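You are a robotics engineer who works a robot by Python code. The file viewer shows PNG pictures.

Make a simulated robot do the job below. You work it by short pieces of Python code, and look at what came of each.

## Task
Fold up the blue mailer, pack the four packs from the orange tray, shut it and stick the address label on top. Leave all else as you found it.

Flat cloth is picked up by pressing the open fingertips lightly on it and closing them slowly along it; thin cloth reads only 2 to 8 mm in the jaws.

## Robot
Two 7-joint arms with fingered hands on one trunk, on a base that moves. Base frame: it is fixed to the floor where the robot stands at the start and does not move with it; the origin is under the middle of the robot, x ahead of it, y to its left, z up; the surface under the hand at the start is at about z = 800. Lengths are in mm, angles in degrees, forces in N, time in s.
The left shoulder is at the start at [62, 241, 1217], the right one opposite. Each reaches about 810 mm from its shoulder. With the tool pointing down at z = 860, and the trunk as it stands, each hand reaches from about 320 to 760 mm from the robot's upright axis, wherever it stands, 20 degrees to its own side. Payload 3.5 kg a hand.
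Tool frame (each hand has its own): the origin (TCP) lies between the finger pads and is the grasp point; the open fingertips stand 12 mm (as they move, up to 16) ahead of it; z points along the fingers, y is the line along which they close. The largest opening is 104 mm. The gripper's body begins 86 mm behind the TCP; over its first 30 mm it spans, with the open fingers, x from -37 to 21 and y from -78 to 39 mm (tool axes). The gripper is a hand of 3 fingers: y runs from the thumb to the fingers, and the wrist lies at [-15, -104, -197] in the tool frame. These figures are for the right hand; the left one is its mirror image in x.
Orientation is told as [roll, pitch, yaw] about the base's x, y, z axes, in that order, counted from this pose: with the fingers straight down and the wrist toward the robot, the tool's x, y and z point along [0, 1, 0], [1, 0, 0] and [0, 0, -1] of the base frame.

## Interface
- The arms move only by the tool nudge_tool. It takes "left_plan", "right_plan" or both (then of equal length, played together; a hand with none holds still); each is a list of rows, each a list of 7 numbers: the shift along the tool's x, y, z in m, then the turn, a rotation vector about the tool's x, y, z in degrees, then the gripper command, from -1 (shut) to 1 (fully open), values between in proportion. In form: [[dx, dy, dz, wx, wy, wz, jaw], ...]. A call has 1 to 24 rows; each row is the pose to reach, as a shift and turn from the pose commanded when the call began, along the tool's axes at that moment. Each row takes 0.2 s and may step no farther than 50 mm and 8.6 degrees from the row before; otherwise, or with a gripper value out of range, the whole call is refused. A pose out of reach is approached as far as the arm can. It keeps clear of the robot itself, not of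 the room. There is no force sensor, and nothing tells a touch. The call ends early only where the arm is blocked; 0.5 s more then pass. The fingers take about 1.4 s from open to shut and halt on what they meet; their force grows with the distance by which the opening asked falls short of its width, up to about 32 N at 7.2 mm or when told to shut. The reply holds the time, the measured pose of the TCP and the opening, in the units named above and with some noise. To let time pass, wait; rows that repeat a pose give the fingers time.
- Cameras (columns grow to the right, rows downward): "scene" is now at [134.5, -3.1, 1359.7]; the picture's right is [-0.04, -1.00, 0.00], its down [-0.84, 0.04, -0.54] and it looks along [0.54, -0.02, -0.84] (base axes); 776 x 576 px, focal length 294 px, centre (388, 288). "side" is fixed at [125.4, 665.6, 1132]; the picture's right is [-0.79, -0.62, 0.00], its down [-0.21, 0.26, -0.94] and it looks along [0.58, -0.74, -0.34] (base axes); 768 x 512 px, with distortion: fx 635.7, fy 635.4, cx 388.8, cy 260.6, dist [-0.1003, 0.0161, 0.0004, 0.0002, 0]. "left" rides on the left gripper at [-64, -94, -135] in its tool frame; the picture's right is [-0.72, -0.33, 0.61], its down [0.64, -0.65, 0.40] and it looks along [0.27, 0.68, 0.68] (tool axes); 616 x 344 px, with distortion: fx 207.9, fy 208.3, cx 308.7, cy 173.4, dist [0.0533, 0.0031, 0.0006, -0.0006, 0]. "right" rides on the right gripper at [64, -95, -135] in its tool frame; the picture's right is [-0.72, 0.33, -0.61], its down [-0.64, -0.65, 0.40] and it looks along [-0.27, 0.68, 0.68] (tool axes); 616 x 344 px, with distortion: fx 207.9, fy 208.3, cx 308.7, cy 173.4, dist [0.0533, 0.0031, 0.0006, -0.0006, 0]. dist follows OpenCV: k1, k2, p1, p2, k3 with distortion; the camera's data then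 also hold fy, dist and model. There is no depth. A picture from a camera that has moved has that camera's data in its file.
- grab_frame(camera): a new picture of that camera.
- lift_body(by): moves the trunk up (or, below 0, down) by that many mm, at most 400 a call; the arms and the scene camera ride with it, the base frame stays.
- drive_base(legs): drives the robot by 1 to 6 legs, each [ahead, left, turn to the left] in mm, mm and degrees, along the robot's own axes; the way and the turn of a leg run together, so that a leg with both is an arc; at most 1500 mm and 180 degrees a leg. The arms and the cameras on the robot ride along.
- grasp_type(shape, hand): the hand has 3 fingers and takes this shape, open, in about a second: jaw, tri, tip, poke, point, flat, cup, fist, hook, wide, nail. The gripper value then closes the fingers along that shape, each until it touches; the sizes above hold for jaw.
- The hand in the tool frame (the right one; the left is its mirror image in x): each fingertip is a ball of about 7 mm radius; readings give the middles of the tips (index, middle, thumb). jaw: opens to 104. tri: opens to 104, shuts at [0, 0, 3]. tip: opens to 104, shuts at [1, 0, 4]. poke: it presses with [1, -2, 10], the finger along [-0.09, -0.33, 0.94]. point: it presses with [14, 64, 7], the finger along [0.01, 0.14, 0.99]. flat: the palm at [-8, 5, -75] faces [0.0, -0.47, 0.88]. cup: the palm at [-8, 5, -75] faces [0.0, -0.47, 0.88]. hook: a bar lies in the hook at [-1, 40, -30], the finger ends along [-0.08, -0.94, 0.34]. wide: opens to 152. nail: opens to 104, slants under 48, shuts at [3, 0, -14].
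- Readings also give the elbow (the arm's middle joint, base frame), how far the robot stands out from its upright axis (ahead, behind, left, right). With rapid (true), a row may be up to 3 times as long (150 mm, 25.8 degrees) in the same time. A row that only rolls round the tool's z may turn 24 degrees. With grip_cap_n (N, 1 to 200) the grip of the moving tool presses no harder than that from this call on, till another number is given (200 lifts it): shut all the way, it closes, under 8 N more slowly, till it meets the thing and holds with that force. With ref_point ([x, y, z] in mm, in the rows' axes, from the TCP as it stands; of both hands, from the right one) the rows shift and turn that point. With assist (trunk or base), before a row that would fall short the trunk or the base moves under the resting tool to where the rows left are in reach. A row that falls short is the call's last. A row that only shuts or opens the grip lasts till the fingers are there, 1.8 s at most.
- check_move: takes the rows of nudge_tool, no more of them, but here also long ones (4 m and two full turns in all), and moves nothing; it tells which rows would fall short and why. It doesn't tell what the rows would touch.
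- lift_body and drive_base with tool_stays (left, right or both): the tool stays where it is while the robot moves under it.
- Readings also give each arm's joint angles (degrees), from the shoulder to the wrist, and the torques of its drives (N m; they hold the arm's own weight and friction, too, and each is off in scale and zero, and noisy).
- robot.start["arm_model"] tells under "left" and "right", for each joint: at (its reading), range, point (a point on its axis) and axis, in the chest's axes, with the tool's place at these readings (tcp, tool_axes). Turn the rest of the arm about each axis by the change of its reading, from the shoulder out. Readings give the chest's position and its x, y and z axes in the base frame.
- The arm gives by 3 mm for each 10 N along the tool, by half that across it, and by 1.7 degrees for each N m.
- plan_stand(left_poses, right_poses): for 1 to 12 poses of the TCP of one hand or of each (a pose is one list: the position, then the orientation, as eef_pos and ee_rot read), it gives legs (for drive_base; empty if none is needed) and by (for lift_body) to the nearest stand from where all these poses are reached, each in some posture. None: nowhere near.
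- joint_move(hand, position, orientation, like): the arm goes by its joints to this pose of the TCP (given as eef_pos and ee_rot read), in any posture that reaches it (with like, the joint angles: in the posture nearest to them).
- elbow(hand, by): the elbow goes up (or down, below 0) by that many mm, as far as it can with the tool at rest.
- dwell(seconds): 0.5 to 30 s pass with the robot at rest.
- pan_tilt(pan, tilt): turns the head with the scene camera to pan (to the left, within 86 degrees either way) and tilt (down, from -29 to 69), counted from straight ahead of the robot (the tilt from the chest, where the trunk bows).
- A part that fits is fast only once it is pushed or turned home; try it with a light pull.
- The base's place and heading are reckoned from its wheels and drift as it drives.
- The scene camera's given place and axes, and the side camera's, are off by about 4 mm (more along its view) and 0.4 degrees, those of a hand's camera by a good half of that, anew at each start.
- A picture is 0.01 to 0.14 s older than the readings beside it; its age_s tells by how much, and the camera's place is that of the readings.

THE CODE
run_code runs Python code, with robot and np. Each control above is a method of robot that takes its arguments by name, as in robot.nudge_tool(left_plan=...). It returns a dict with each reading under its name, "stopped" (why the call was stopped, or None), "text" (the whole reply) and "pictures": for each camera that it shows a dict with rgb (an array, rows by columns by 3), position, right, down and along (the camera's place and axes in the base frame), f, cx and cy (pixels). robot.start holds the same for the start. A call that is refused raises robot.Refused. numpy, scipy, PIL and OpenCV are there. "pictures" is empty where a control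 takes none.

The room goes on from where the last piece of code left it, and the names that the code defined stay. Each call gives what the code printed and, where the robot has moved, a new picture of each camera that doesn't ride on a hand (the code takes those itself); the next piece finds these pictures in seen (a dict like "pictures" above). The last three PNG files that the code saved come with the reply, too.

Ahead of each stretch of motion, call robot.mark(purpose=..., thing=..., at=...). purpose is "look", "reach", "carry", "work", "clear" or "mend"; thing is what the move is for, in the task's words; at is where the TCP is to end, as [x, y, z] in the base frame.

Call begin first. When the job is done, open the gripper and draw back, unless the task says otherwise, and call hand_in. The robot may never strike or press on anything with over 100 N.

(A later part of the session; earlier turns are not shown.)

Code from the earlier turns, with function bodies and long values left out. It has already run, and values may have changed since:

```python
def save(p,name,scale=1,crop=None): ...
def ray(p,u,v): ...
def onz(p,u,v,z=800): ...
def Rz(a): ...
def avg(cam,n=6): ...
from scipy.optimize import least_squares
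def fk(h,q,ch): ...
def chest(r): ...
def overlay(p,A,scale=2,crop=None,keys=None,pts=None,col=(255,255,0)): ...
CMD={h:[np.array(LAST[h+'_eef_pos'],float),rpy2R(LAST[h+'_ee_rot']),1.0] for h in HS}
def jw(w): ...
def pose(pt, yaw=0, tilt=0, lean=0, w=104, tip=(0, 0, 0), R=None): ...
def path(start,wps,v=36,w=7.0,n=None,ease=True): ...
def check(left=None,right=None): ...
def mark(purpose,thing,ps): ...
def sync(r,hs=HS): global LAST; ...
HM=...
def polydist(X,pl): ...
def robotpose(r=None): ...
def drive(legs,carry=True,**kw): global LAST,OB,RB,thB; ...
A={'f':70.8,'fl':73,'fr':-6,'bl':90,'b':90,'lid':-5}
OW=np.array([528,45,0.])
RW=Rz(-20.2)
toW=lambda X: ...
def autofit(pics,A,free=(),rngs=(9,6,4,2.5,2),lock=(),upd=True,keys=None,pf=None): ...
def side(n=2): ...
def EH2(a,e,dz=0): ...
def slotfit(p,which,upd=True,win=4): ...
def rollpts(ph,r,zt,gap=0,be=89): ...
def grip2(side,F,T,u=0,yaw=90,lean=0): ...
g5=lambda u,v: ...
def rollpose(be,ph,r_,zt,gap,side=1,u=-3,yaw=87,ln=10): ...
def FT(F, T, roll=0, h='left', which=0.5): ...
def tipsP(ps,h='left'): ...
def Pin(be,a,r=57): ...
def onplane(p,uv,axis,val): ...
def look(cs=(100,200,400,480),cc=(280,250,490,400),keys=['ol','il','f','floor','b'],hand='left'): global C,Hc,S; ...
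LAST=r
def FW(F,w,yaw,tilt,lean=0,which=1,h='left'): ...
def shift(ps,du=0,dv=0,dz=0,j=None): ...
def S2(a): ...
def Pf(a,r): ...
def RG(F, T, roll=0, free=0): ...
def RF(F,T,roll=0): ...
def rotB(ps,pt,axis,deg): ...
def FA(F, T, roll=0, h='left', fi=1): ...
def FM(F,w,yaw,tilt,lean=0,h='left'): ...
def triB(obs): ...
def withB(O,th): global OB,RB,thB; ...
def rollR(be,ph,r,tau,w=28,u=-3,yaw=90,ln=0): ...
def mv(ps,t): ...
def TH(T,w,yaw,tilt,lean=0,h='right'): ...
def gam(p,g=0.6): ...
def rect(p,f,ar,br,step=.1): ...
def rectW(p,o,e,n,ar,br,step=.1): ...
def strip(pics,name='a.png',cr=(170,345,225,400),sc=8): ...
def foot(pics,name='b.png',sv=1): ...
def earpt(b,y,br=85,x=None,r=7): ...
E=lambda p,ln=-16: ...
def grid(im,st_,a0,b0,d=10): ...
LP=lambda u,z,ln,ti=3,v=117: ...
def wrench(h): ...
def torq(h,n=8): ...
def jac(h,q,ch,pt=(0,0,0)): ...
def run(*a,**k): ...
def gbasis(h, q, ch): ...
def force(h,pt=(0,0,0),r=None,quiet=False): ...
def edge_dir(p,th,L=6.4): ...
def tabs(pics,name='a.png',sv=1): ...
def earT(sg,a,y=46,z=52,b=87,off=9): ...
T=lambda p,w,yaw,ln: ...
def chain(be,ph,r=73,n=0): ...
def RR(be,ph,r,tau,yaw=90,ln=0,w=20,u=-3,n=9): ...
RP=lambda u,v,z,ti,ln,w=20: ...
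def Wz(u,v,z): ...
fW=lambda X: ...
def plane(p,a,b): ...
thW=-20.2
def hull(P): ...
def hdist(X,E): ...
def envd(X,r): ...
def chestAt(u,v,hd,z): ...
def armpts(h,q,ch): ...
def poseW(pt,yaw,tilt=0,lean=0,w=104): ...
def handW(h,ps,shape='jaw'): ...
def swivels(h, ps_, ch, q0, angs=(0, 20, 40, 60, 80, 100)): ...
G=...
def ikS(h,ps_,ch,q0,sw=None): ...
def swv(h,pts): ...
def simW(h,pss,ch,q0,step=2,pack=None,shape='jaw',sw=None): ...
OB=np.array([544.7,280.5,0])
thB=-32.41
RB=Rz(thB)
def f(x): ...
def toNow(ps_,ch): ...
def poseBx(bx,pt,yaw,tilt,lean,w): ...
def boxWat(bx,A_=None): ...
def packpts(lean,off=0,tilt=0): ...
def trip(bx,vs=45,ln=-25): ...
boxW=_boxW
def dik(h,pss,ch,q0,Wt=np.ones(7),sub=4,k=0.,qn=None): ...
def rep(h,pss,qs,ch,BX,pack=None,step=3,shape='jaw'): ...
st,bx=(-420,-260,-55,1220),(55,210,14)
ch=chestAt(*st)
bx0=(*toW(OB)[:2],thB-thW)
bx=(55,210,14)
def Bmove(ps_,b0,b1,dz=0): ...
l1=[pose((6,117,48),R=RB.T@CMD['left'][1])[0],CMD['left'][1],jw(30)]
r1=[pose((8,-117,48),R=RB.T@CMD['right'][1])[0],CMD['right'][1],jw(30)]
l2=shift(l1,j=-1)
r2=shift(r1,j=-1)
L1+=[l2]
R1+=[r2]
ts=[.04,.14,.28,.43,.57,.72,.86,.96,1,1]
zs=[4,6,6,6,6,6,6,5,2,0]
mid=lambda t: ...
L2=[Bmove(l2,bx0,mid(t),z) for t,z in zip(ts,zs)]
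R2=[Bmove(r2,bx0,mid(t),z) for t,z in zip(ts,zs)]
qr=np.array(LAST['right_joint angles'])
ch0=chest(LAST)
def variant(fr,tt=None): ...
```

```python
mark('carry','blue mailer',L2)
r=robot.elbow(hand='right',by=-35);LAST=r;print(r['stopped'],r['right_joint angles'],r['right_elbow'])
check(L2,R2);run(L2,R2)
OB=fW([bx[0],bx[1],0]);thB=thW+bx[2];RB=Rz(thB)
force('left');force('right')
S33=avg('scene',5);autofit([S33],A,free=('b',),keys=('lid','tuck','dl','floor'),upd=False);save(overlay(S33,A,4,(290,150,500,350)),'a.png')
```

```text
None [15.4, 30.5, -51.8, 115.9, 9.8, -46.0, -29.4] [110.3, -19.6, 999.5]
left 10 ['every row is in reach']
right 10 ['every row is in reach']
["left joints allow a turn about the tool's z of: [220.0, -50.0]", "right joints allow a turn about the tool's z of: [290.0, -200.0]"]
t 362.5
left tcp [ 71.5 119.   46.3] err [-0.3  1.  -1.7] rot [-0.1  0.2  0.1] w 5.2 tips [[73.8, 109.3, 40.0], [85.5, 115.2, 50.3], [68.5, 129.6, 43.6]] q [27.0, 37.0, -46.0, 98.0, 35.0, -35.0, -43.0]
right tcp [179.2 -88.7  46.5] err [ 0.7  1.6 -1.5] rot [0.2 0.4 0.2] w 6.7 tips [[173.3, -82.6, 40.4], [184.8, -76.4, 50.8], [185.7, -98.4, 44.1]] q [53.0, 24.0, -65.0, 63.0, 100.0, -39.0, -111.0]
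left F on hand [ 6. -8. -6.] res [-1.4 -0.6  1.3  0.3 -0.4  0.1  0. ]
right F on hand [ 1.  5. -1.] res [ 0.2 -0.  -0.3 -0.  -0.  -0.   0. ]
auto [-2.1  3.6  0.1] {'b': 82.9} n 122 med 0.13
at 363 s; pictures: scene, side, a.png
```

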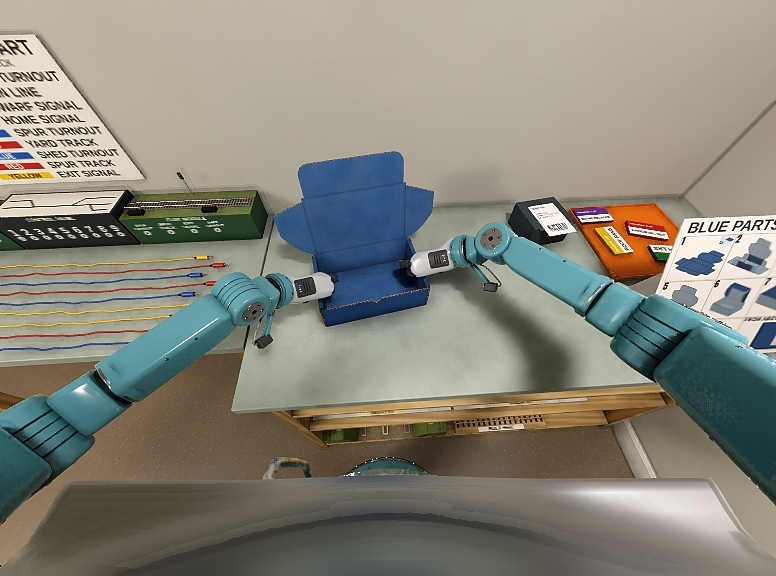

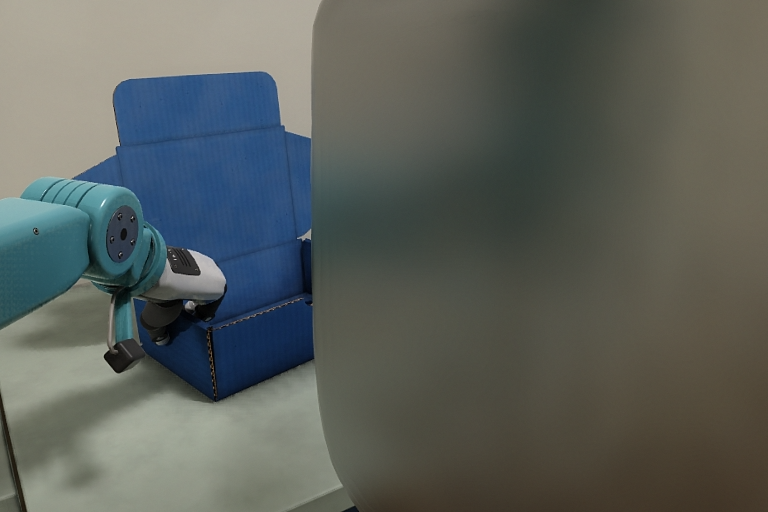

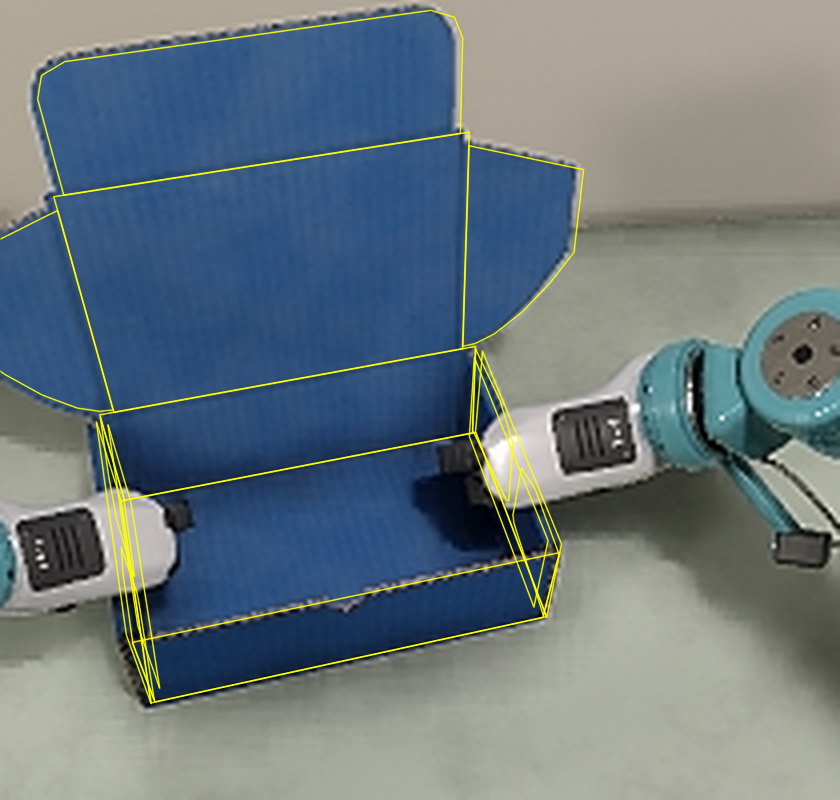

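```python
st=(-425,-250,-55,1220);ch=chestAt(*st);ch0=chest(LAST);BX=boxW()
def toStand(ps_):  # pose meant at the packing stand, as it must be taken here before the drive and the lowering
    p0_,h0=robotpose();R=Rz(h0-(thW+st[2]));return [np.r_[p0_[:2],0]+R@(ps_[0]-fW([st[0],st[1],0]))+[0,0,44],R@ps_[1],ps_[2]]
TR=poseW([105,-215,925],-45,0,8,76)
lo=shift(CMD['left'],j=jw(30));up=shift(lo,-5,0,62)
Ltr=[lo]+path(lo,[up,toStand(TR)],v=42)
qs=dik('left',Ltr,ch0,LAST['left_joint angles'],sub=2);rep('left',Ltr,qs,ch0,BX,step=4)
q=dik('left',[TR],ch,qs[-1],sub=8)[-1];print(q.round(),swv('left',fk('left',q,ch)[2]))
GP={'yellow':((209,-459),-83,20),'purple':((310,-442),4,-22),'red':((250,-570),-15,-25),'green':((165,-585),-20,-28)}
PLc={'yellow':((5,-41,12),-90),'purple':((10,41,12),90),'red':((12,41,28),90),'green':((14,-47,28),90)}
def tripk(k,w=55):
    (u,v),y,ln=GP[k];pt,yb=PLc[k];g=poseW([u,v,812],y,0,ln,w)
    if k=='yellow': wp=[poseW([u-5,v+15,880],y,0,ln,w),poseW([150,-290,915],y,0,ln,w),poseW([110,-50,910],-80,0,ln,w),pose((pt[0]-3,pt[1]-15,100),yb,0,ln,w),pose((pt[0],pt[1],60),yb,0,ln,w),pose(pt,yb,0,ln,w)]
    else: wp=[poseW([u-(5 if k!='green' else -15),v+25,880],y,0,ln,w),poseW([200,-300,920],-5,0,ln,w),pose((0,-215,110),5,0,ln,w),pose((-8,-110,108),45,0,ln,w),pose((pt[0]-4,pt[1]-8,102),90,0,ln,w),pose((pt[0],pt[1],60),90,0,ln,w),pose(pt,90,0,ln,w)]
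    return g,wp
cur=TR;back=[]
for k in GP:
    g,wp=tripk(k);print(k)
    P_=path(cur,(wp[:-1][::-1][2:] if back else wp[:1])+[g],v=45) if not back else path(cur,back+wp[:3][::-1]+[g],v=45)
    qs=dik('left',P_,ch,q,sub=2);rep('left',P_,qs,ch,BX,step=7);q=qs[-1]
    P_=path(g,wp,v=45);qs=dik('left',P_,ch,q,sub=2);rep('left',P_,qs,ch,BX,pack=packpts(GP[k][2]),step=5);q=qs[-1]
    cur=wp[-1];back=[wp[-2],wp[-3]]+([wp[-4]] if k!='yellow' else [])
```

```text
0 [ 33 325 848] [ 27  37 -46  99  35 -35 -43] e 0 sw 56 arm box 117 hand box 10
4 [ 18 328 926] [ 26  37 -38 115  27 -54 -25] e 0 sw 50 arm box 183 hand box 37
8 [-26 373 951] [ 16  36 -27 129  16 -71  -3] e 0 sw 43 arm box 232 hand box 69
12 [-98 466 964] [ -2  43  -6 142  18 -81  15] e 0 sw 49 arm box 303 hand box 149
16 [-197  601  969] [-35  39  39 142  37 -78  16] e 14 sw 59 arm box 411 hand box 304
17 [-211  620  969] [-37  37  44 142  40 -78  15] e 5 sw 59 arm box 429 hand box 328
[-39.  35.  47. 142.  42. -76.  13.] 60.87057388084179
yellow
0 [ 115 -238  925] [-35  39  42 142  40 -77  14] e 0 sw 60 arm board 124 hand disp 42
7 [ 203 -440  884] [ 20  54 -15 104  43 -60 -10] e 0 sw 62 arm board 49 hand disp 49
10 [ 209 -459  812] [ 22  47 -21  92  39 -50 -16] e 0 sw 59 arm board 58 hand disp 34
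0 [ 208 -457  837] [ 22  49 -19  95  40 -54 -15] e 0 sw 59 arm board 52 hand disp 45
5 [ 153 -300  915] [-38  60  35 128  53 -53 -13] e 0 sw 78 arm board 102 hand disp 26
10 [117 -98 911] [-64  27  65 127  87 -50 -62] e 5 sw 82 arm box 130 hand disp 70
15 [ 76 119 905] [ -64   14   80   94  111  -72 -105] e 1 sw 80 arm box 101 hand box 14
19 [ 70 171 812] [ -55   19   75   70  109  -74 -124] e 0 sw 79 arm box 77 hand box 7
purple
0 [ 70 171 833] [ -57   19   76   73  110  -75 -121] e 0 sw 79 arm box 91 hand box 7
7 [ 79 108 906] [-64  10  79 100 110 -59 -73] e 2 sw 81 arm box 123 hand box 23
14 [ 93  52 908] [-64   5  73 117  84 -44  -7] e 1 sw 82 arm box 150 hand box 21
21 [135 -95 914] [-50  16  64 134  47 -61  47] e 0 sw 66 arm box 157 hand box 97
28 [ 266 -376  905] [  8  48   8 105  26 -72  69] e 0 sw 51 arm board 88 hand disp 31
32 [ 310 -442  812] [ 26  36  -7  75  13 -57  70] e 0 sw 42 arm disp 55 hand disp 26
0 [ 311 -437  836] [ 26  38  -6  79  15 -61  69] e 0 sw 43 arm disp 65 hand wall 26
5 [ 204 -308  920] [-18  48  28 123  33 -71  67] e 0 sw 58 arm board 101 hand disp 26
10 [136 -97 914] [-52  18  63 134  46 -58  51] e 0 sw 69 arm box 157 hand disp 80
15 [ 94  39 909] [-58   1  73 130  48 -53  52] e 0 sw 74 arm box 162 hand box 21
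20 [ 70 116 908] [-49  -5  78 131  28 -69  75] e 0 sw 64 arm box 164 hand box 18
25 [ 53 226 904] [-44   2  85 118  17 -83  92] e 0 sw 57 arm box 147 hand box 30
29 [ 55 252 812] [-36   4  79 100   5 -73  99] e 0 sw 54 arm box 60 hand box 7
red
0 [ 55 252 833] [-38   4  81 104   7 -76  98] e 0 sw 54 arm box 80 hand box 7
7 [ 65 137 907] [-48  -4  80 129  26 -72  78] e 0 sw 63 arm box 163 hand box 20
14 [100  21 910] [-60   3  71 128  56 -48  45] e 0 sw 77 arm box 156 hand box 26
21 [ 180 -232  919] [-35  36  46 130  38 -65  61] e 0 sw 60 arm box 130 hand disp 24
28 [ 242 -527  889] [ 33  38 -15  87  25 -64  62] e 0 sw 44 arm board 34 hand board 86
31 [ 250 -570  812] [ 39  29 -20  65  22 -49  57] e 0 sw 40 arm board 24 hand disp 59
0 [ 249 -565  836] [ 38  31 -20  71  22 -53  58] e 0 sw 41 arm board 25 hand disp 72
5 [ 222 -401  914] [  4  53   5 112  32 -67  72] e 0 sw 58 arm board 69 hand disp 25
10 [ 164 -177  917] [-47  31  54 133  41 -59  61] e 0 sw 68 arm disp 150 hand disp 28
15 [105   7 910] [-64   6  68 127  59 -43  45] e 3 sw 82 arm box 154 hand box 21
20 [ 78  87 908] [-54  -5  75 131  35 -58  70] e 0 sw 70 arm box 162 hand box 20
25 [ 57 196 906] [-47  -2  83 123  21 -74  89] e 0 sw 61 arm box 154 hand box 30
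30 [ 57 253 828] [-38   3  79 103   6 -72 101] e 0 sw 56 arm box 71 hand box 7
green
0 [ 57 253 849] [-39   3  81 106   8 -75 101] e 0 sw 56 arm box 91 hand box 7
7 [ 67 128 907] [-50  -6  78 130  28 -66  79] e 0 sw 66 arm box 161 hand box 18
14 [103  14 910] [-64   5  68 126  61 -41  43] e 2 sw 82 arm box 150 hand box 23
21 [ 186 -248  919] [-35  39  44 128  39 -61  63] e 0 sw 62 arm box 129 hand disp 24
28 [ 186 -544  888] [ 28  38 -17  96  25 -63  66] e 0 sw 45 arm board 12 hand board 43
31 [ 165 -585  812] [ 30  29 -23  82  18 -52  65] e 0 sw 41 arm board 7 hand board 56
0 [ 169 -580  835] [ 31  31 -22  86  20 -56  65] e 0 sw 42 arm board 8 hand board 48
5 [ 206 -422  913] [  5  53   1 112  32 -63  73] e 0 sw 59 arm board 57 hand disp 37
10 [ 173 -204  918] [-46  35  51 131  41 -56  64] e 0 sw 69 arm disp 147 hand disp 23
15 [110  -8 910] [-64   8  67 126  63 -39  42] e 9 sw 83 arm box 147 hand box 24
20 [ 80  82 909] [-56  -6  74 129  42 -51  64] e 0 sw 73 arm box 159 hand box 16
25 [ 72 131 907] [-42  -6  79 132  16 -75  89] e 0 sw 57 arm box 153 hand box 17
30 [ 80 168 849] [-31   0  74 118  -4 -84 105] e 0 sw 46 arm box 88 hand box 12
31 [ 80 168 828] [-30  -1  73 115  -6 -80 107] e 0 sw 46 arm box 69 hand box 11
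at 363 s; pictures: none, as the robot has not moved
```

```python
TR=poseW([128,-185,918],-45,0,8,76)
Ltr=[lo]+path(lo,[up,toStand(TR)],v=42)
ro=shift(CMD['right'],j=jw(30));rup=shift(ro,-5,0,62)
rp=[fW([-488+385,167-165,925]),Rz(-26)@ro[1],jw(30)]
Rtr=[ro]+path(ro,[rup,rp],v=30,n=len(Ltr)-1)
rep('left',Ltr,dik('left',Ltr,ch0,LAST['left_joint angles'],sub=2),ch0,BX,step=4)
rep('right',Rtr,dik('right',Rtr,ch0,LAST['right_joint angles'],sub=2),ch0,BX,step=4)
check(Ltr,Rtr)
```

```text
0 [ 33 325 848] [ 27  37 -46  99  35 -35 -43] e 0 sw 56 arm box 117 hand box 10
4 [ 19 327 923] [ 26  38 -39 114  28 -52 -26] e 0 sw 50 arm box 180 hand box 34
8 [-21 371 944] [ 16  37 -28 127  17 -68  -5] e 0 sw 44 arm box 225 hand box 62
12 [-88 462 957] [ -2  44  -8 139  18 -77  12] e 0 sw 50 arm box 293 hand box 140
16 [-181  596  962] [-36  42  36 142  36 -72  15] e 1 sw 62 arm box 400 hand box 288
18 [-222  656  962] [-43  37  50 137  46 -71   9] e 0 sw 64 arm box 452 hand box 360
0 [ 91  98 848] [  53   25  -65   64   99  -38 -110] e 0 sw 66 arm box 119 hand box 11
4 [ 87  97 908] [ 58  31 -68  77  94 -39 -96] e 0 sw 69 arm disp 143 hand box 23
8 [ 65  87 918] [ 58  37 -71  90  78 -33 -73] e 0 sw 73 arm disp 160 hand box 28
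12 [ 12  61 923] [ 50  46 -67 108  52 -34 -44] e 0 sw 73 arm board 201 hand box 31
16 [-68  20 925] [ 32  57 -59 128  29 -39 -23] e 0 sw 74 arm board 243 hand box 79
18 [-103    2  925] [ 23  63 -55 135  19 -40 -15] e 0 sw 78 arm board 266 hand box 113
left 19 ['every row is in reach']
right 19 ['every row is in reach']
at 363 s; pictures: scene, side
```

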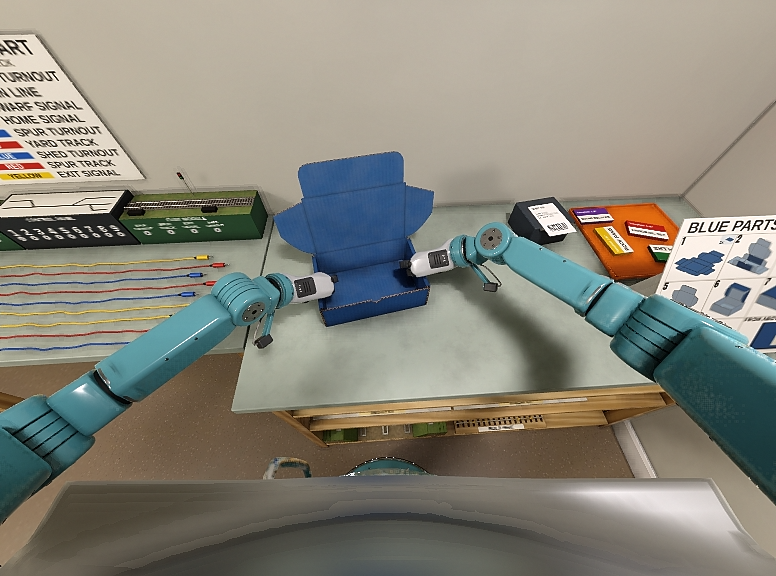

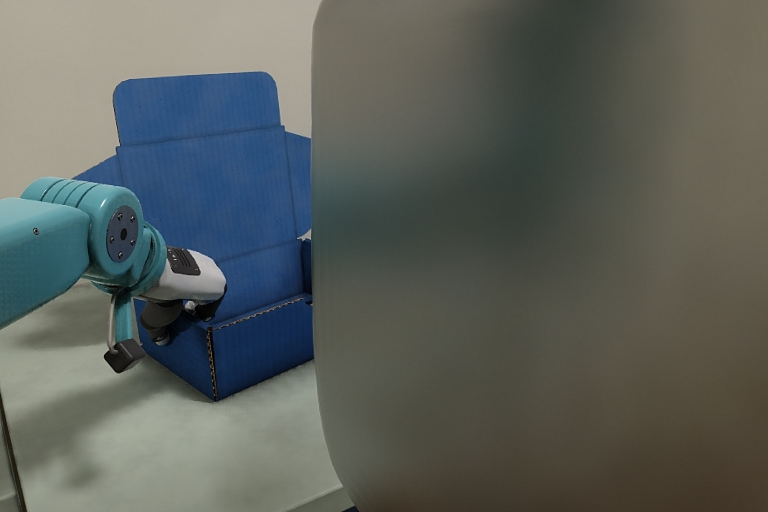

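```python
rp=[fW([-488+385,167-185,905]),Rz(-36)@ro[1],jw(30)]
Rtr=[ro]+path(ro,[rup,shift(rup,-70,-25,3),rp],v=30,n=len(Ltr)-1)
rep('right',Rtr,dik('right',Rtr,ch0,LAST['right_joint angles'],sub=2),ch0,BX,step=3)
mark('clear','blue mailer',Ltr);run(Ltr,Rtr,grip_cap_n=10)
print(LAST['stands out'],toW(LAST['left_elbow']).round(),toW(LAST['right_elbow']).round())
S34=avg('scene',10);save(S34,'a.png',5,(480,170,776,320));save(gam(S34,.8),'b.png',5,(290,230,460,340))
```

```text
0 [ 91  98 848] [  53   25  -65   64   99  -38 -110] e 0 sw 66 arm box 119 hand box 11
3 [ 89  98 901] [ 58  30 -68  75  95 -39 -98] e 0 sw 69 arm disp 144 hand box 17
6 [ 67  84 912] [ 57  36 -68  84  92 -38 -93] e 0 sw 71 arm disp 145 hand box 22
9 [ 17  51 913] [ 53  47 -69  99  86 -33 -83] e 0 sw 77 arm disp 176 hand box 21
12 [-26  26 912] [ 43  55 -66 115  53 -30 -48] e 0 sw 78 arm board 206 hand box 45
15 [-68   1 909] [ 25  58 -54 127  26 -37 -23] e 0 sw 74 arm board 242 hand box 80
18 [-103  -18  905] [ 11  58 -46 135   8 -45  -8] e 0 sw 71 arm board 274 hand box 111
["left joints allow a turn about the tool's z of: [220.0, -280.0]", "right joints allow a turn about the tool's z of: [80.0, -230.0]"]
t 368.0
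left tcp [-161.   502.3  160.4] err [ 0.1  2.1 -1.6] rot [-0.1 -0.1 -0.3] w 76.4 tips [[-117.5, 492.9, 156.2], [-115.3, 510.1, 158.1], [-206.8, 507.1, 157.2]] q [-45.0, 38.0, 50.0, 136.0, 46.0, -69.0, 10.0]
right tcp [-207.1 -184.4  106.2] err [ 1.3 -1.4  1.2] rot [0.3 0.2 0.1] w 30.1 tips [[-197.1, -164.7, 99.7], [-185.7, -172.8, 110.2], [-218.8, -203.4, 102.9]] q [12.0, 58.0, -46.0, 134.0, 9.0, -44.0, -9.0]
[420.0, 240.0, 526.0, 557.0] [-597.  612. 1102.] [-401. -317. 1088.]
at 368 s; pictures: scene, side, a.png, b.png
```

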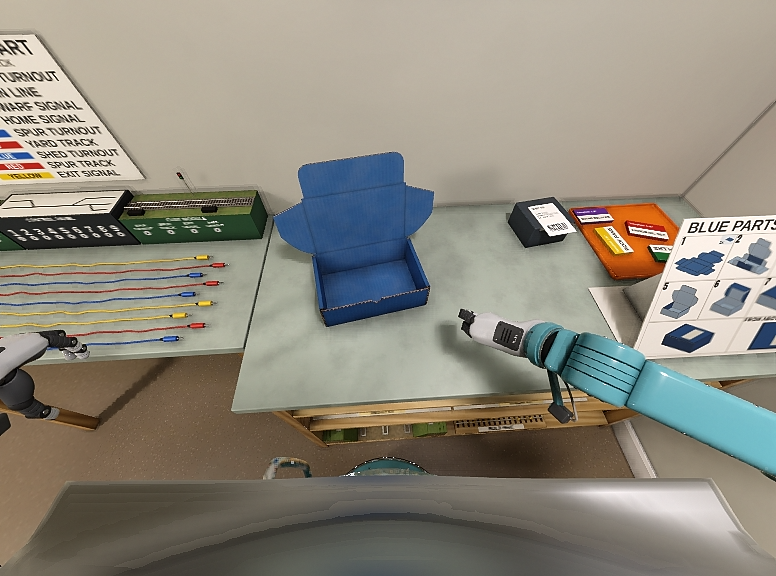

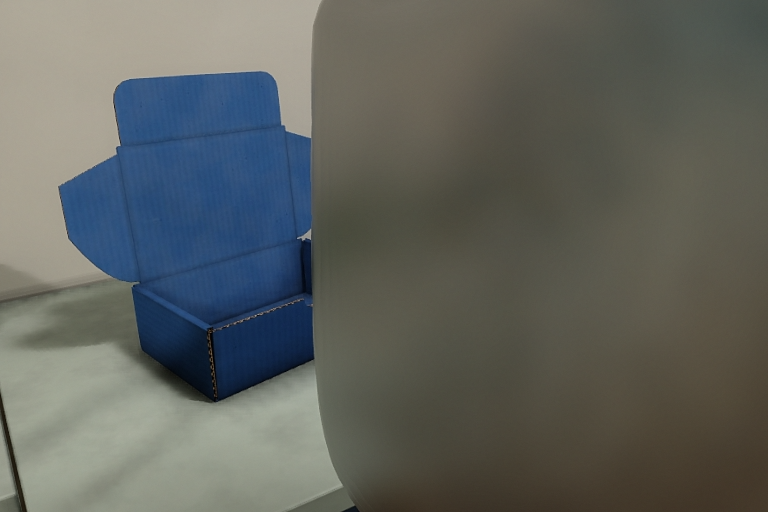

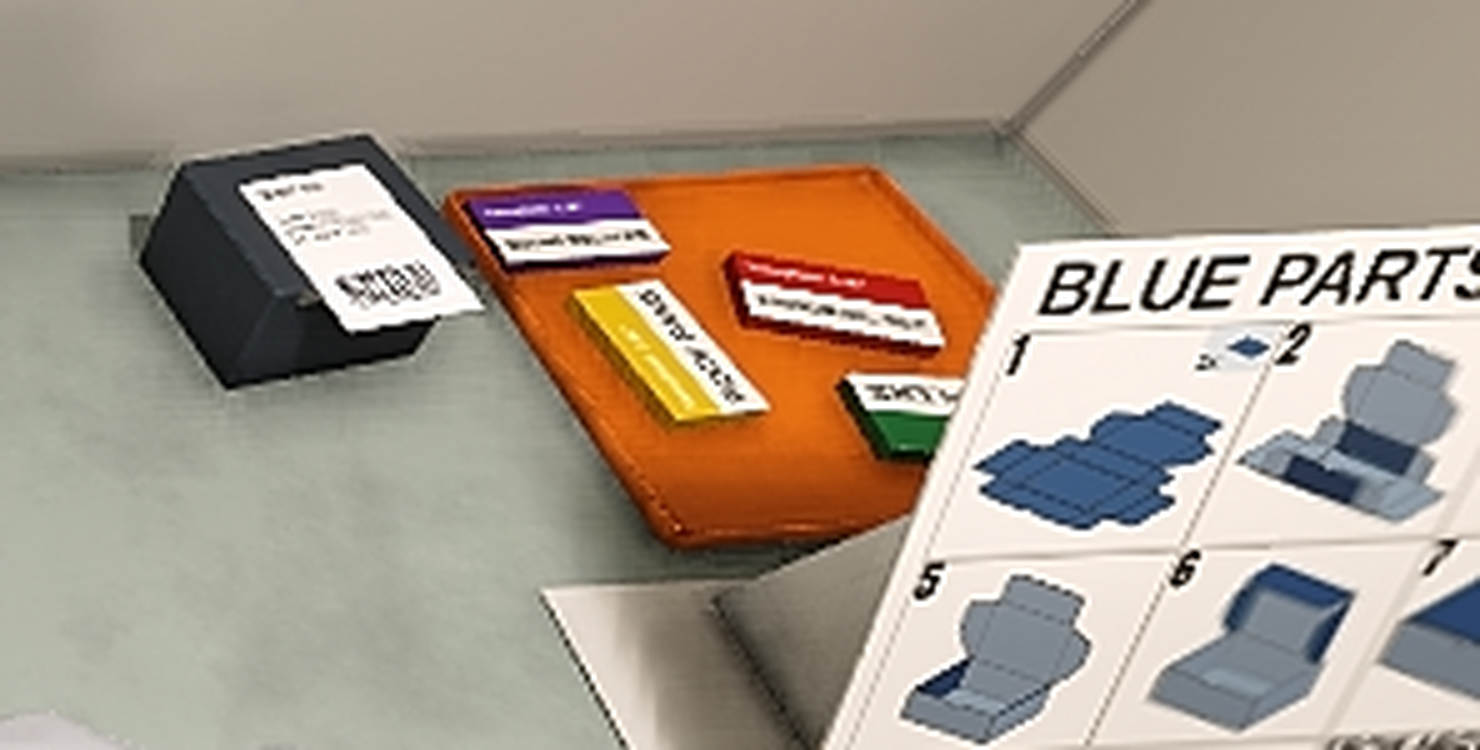

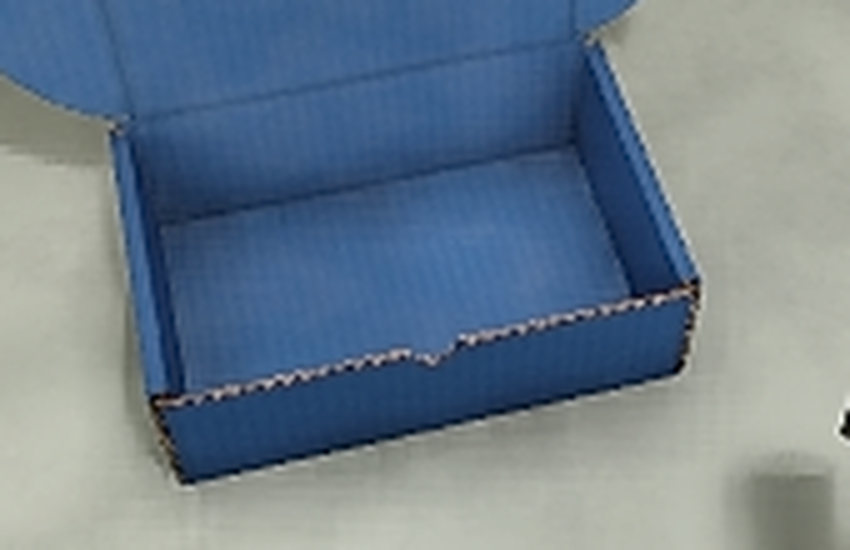

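```python
def legTo(u,v,hd,frm=None):
    p,h0=frm or robotpose();t=(thW+hd)-h0;d=Rz(-h0-t/2)@(fW([u,v,0])-np.r_[p[:2],0]);k=np.sinc(np.radians(t/2)/np.pi)
    return [float(d[0]/k),float(d[1]/k),float(t)]
def robW(): p,h=robotpose();return (*toW(np.r_[p[:2],0])[:2].round(1),round(h-thW,1))
lg=legTo(-478,-110,-25);print(lg)
robot.mark(purpose='reach',thing='yellow pack in the orange tray',at=[float(x) for x in TR[0].round()])
drive([lg],carry=False);print(robW())
```

```text
[70.61576945145826, -270.28897577676537, -24.800000000000004]
stopped None [36.1, 108.6, -46.8]
(np.float64(-483.6), np.float64(-110.2), -26.6)
at 370 s; pictures: scene, side
```

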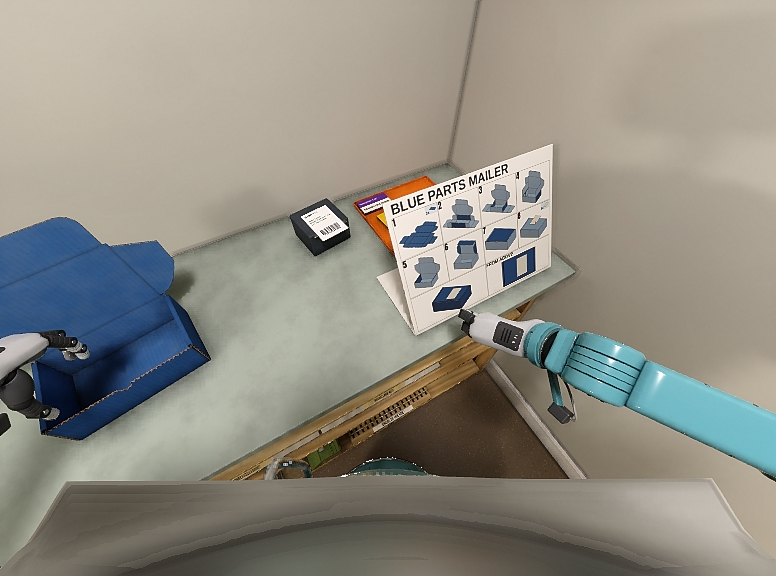

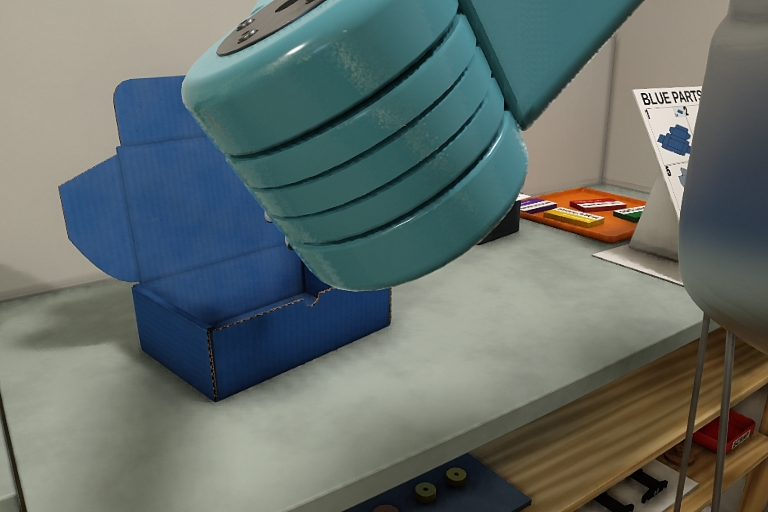

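```python
S35=avg('scene',6);sd2=side(6)
print('bl',toW(onz(S35,416,335,801)).round(),'br',toW(onz(S35,551,265,801)).round(),'tl',toW(onz(S35,382,205,1062)).round(),'tr',toW(onz(S35,553,144,1062)).round(),'foot',toW(onz(S35,376,277,802)).round())
print('skirt',toW(onz(S35,483,368,0)).round(),toW(onz(S35,570,478,0)).round(),'table corner',toW(onz(S35,578,270,801)).round())
autofit([S35],A,free=('b',),keys=('dr','floor','lid','tuck'),upd=False)
o1,n1=plane(sd2,(707,320),(677,510))
p,h=robotpose()
for uv in [(268,470),(278,461),(305,465)]:
    o,d=ray(S35,*uv);t=(o1-o)@n1/(d@n1);X=o+t*d;print((Rz(-h)@(X-np.r_[p[:2],0])).round())
save(sd2,'a.png',7,(500,170,700,270));save(gam(S35,.8),'b.png',5,(200,380,480,490));save(S35,'c.png',6,(370,135,570,345))
```

```text
bl [-140. -356.  801.] br [-122. -780.  801.] tl [   9. -348. 1062.] tr [  24. -771. 1062.] foot [  49. -345.  802.]
skirt [-131. -811.    0.] [-656. -846.   -0.] table corner [-167. -832.  801.]
auto [-2.7 -7.  -0.6] {'b': 82.8} n 109 med 0.14
[ 144.  130. 1025.]
[ 154.  123. 1017.]
[157. 116. 915.]
at 370 s; pictures: a.png, b.png, c.png
```

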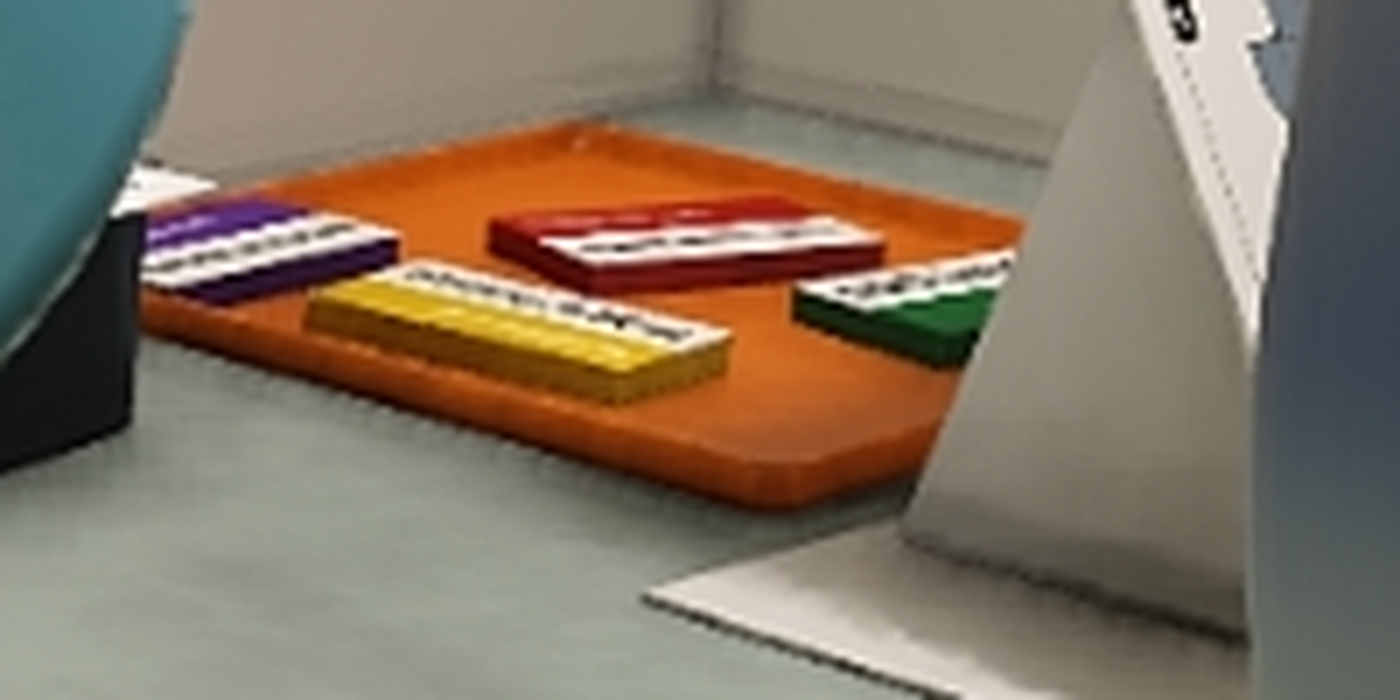

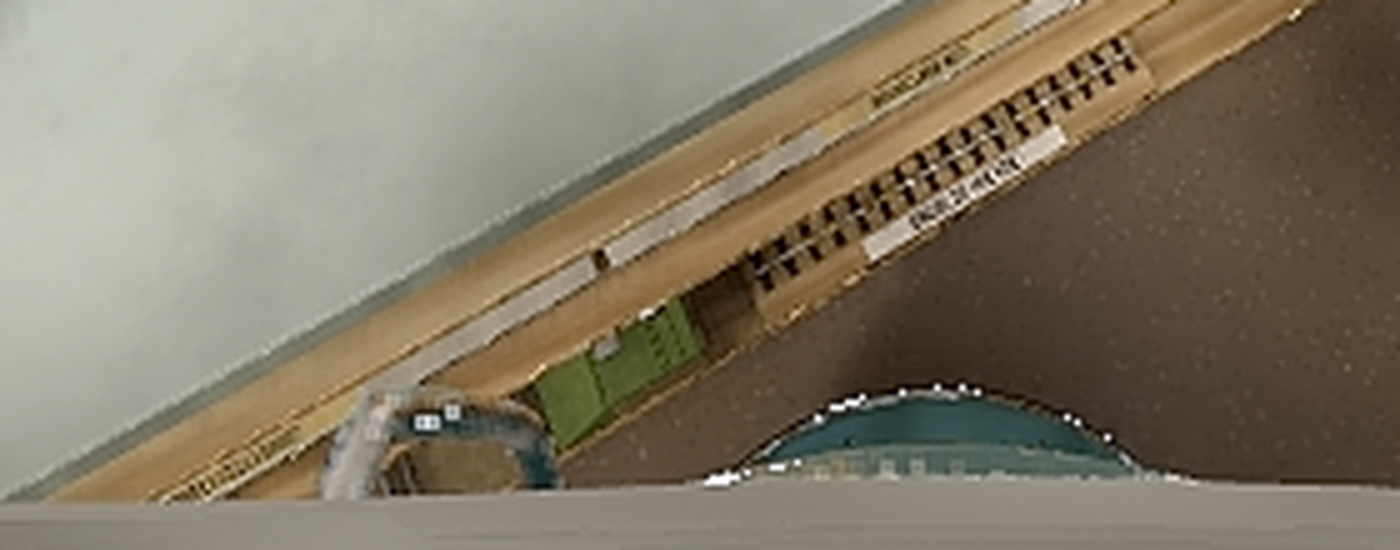

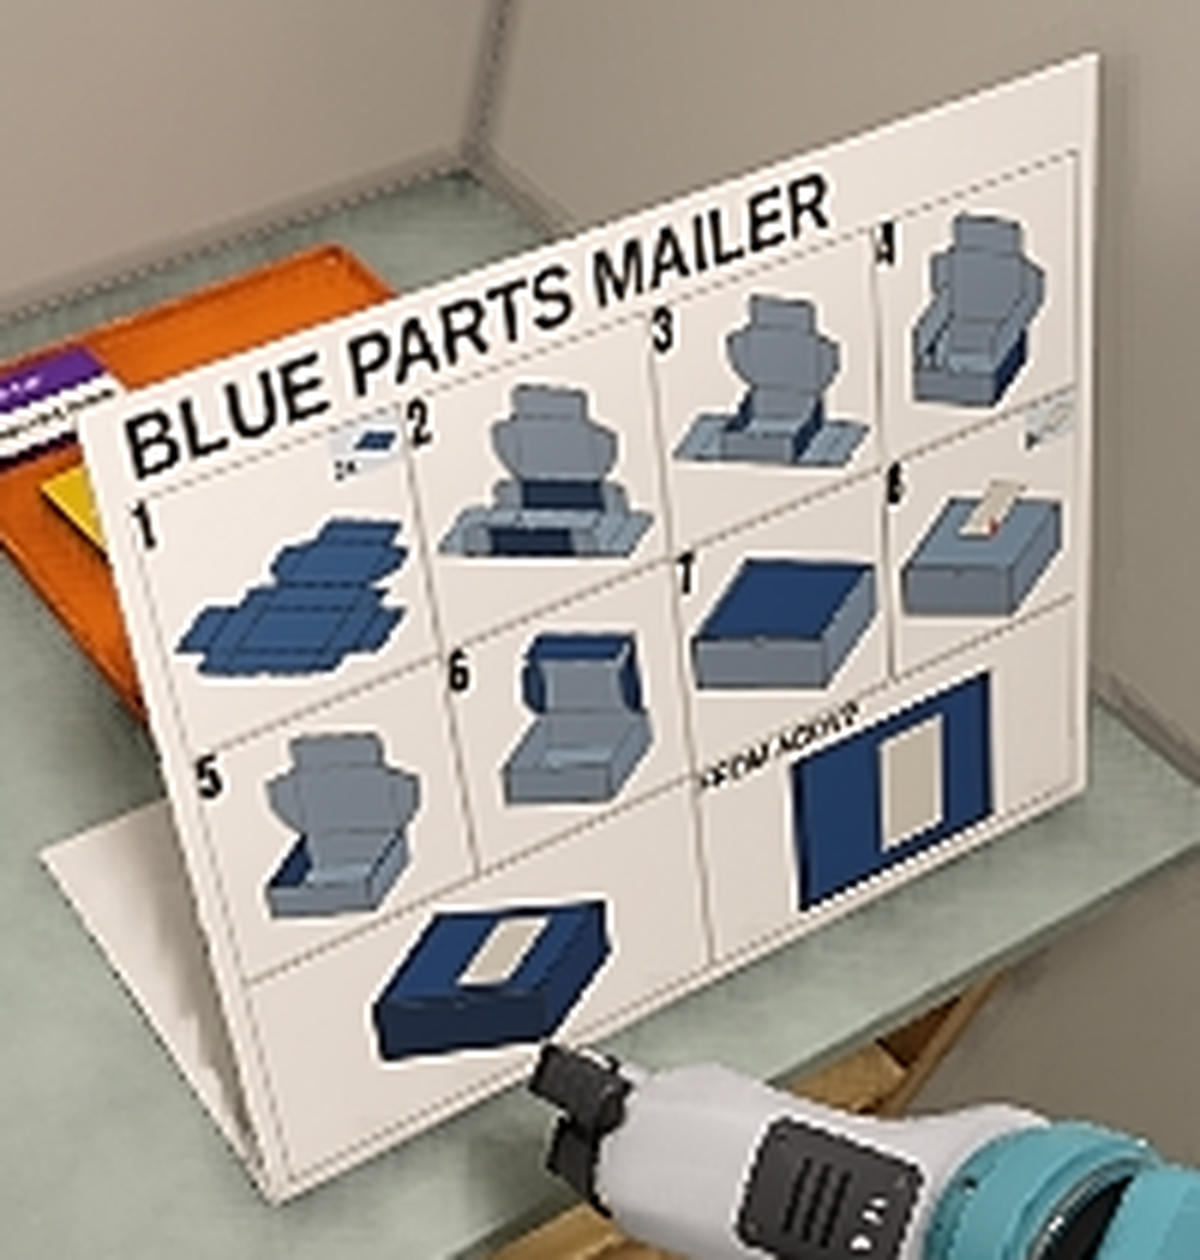

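```python
def regW(old,new):
    # old: known table coordinates; new: where they now seem to be
    global OW,RW,thW,OB,RB,thB
    old=np.array(old,float);new=np.array(new,float)
    f=lambda x:((old@Rz(x[2])[:2,:2].T+x[:2])-new).ravel();s=least_squares(f,np.zeros(3));x=s.x
    b=toW(OB);OW=OW+RW@[x[0],x[1],0];thW+=x[2];RW=Rz(thW);OB=fW(b);thB+=x[2];RB=Rz(thB);print('reg',x.round(1),'res',s.fun.round(1))
regW([(-131,-352),(58,-337),(20,-340),(52.1,213)],[(-140,-356),(49,-345),(9,-348),(54.1,202.6)])
print(robW(),HM.keys())
for k in sorted(HM['nail']): print(k,HM['nail'][k])
lg=legTo(-426,-250,-54.5);print(lg)
drive([lg],carry=False);print(robW())
c0=LAST['chest position'][2];r=robot.lift_body(by=-44);sync(r);print(r['stopped'],r['chest position'],r['chest axes'],toW(r['left_eef_pos']).round(),toW(r['right_eef_pos']).round(),r['left_joint angles'])
```

```text
reg [-2.3 -7.7 -1.2] res [-0.9 -0.7 -0.6 -0.8  1.3 -0.   0.3  1.6]
(np.float64(-478.9), np.float64(-112.9), np.float64(-25.4)) dict_keys(['jaw', 'nail'])
0 {'i': [(3, 7, -14), (3, 23, -19), (6, 43, -33)], 'm': [(-8.5, -4, -47), (-9, 2, -30), (-11, 31, -29)], 't': [(2, -8, -14), (1, -29, -26), (0, -37, -58)]}
44 {'i': [(1, 29, -14), (2, 44, -19.5), (6, 55, -42)], 'm': [(-8.5, -4, -47), (-9, 2, -30), (-11, 31, -29)], 't': [(0, -30, -15), (0, -51, -28), (0, -50, -60)]}
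104 {'i': [(1, 57.5, 3.5), (3, 58, -12), (8, 52, -38)], 'm': [(-8.5, -3, -45), (-9, 2, -30), (-11, 31, -29)], 't': [(0, -58.5, 2.3), (0, -54, -19), (0, -45, -54)]}
[129.99062717375296, -71.927522221289, -29.139464887181433]
stopped None [29.6, -43.4, -77.1]
(np.float64(-429.4), np.float64(-256.8), np.float64(-55.7))
None [42.0, -81.7, 1220.2] [[0.22, -0.9686, -0.116], [0.9752, 0.2215, 0.0], [0.0257, -0.1131, 0.9933]] [ 130. -199.  917.] [-362. -682.  862.] [-40.4, 33.1, 51.9, 137.5, 46.9, -71.9, 4.3]
at 374 s; pictures: scene, side
```

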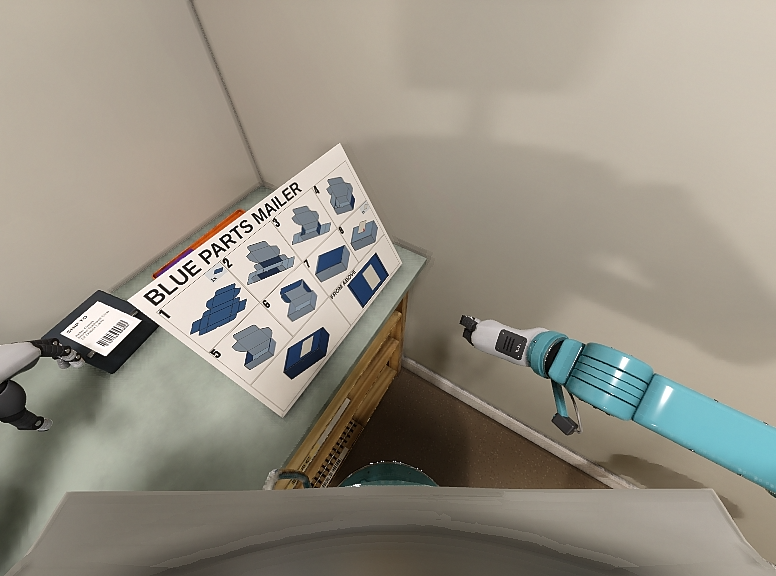

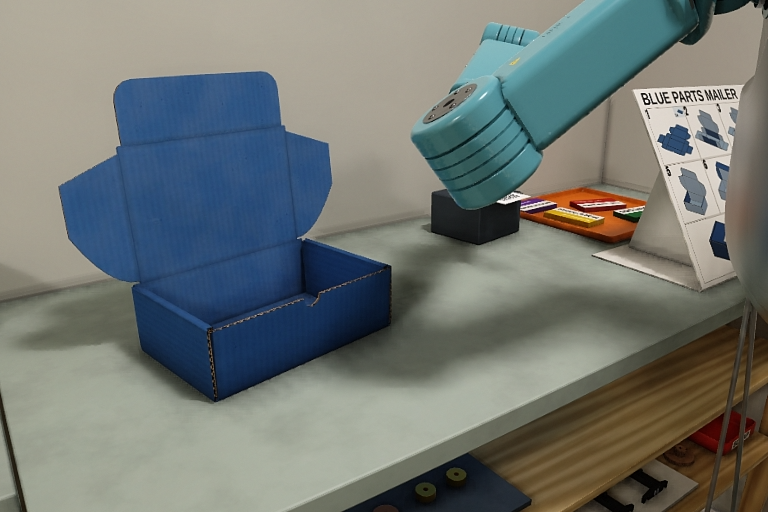

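```python
S36=avg('scene',4)
robot.mark(purpose='look',thing='blue mailer and orange tray',at=[float(x) for x in CMD['left'][0].round()])
r=robot.pan_tilt(pan=76,tilt=50);LAST=r
robot.mark(purpose='reach',thing='yellow pack',at=[float(x) for x in fW([209,-459,811]).round()])
r=robot.grasp_type(shape='tip',hand='left');LAST=r;CMD['left'][2]=1.0
print(r['left_fingertips'],r['left_grip_width'],r['head pan, tilt'])
S37=avg('scene',6);H37=avg('left',8);save(H37,'l.png',2.4);save(S37,'s.png',1.8)
```

```text
[[0.3, 57.4, 1.7], [8.9, -4.2, -42.1], [0.3, -59.4, 0.6]] 91.3 [76.1, 49.9]
at 378 s; pictures: scene, side, l.png, s.png
```

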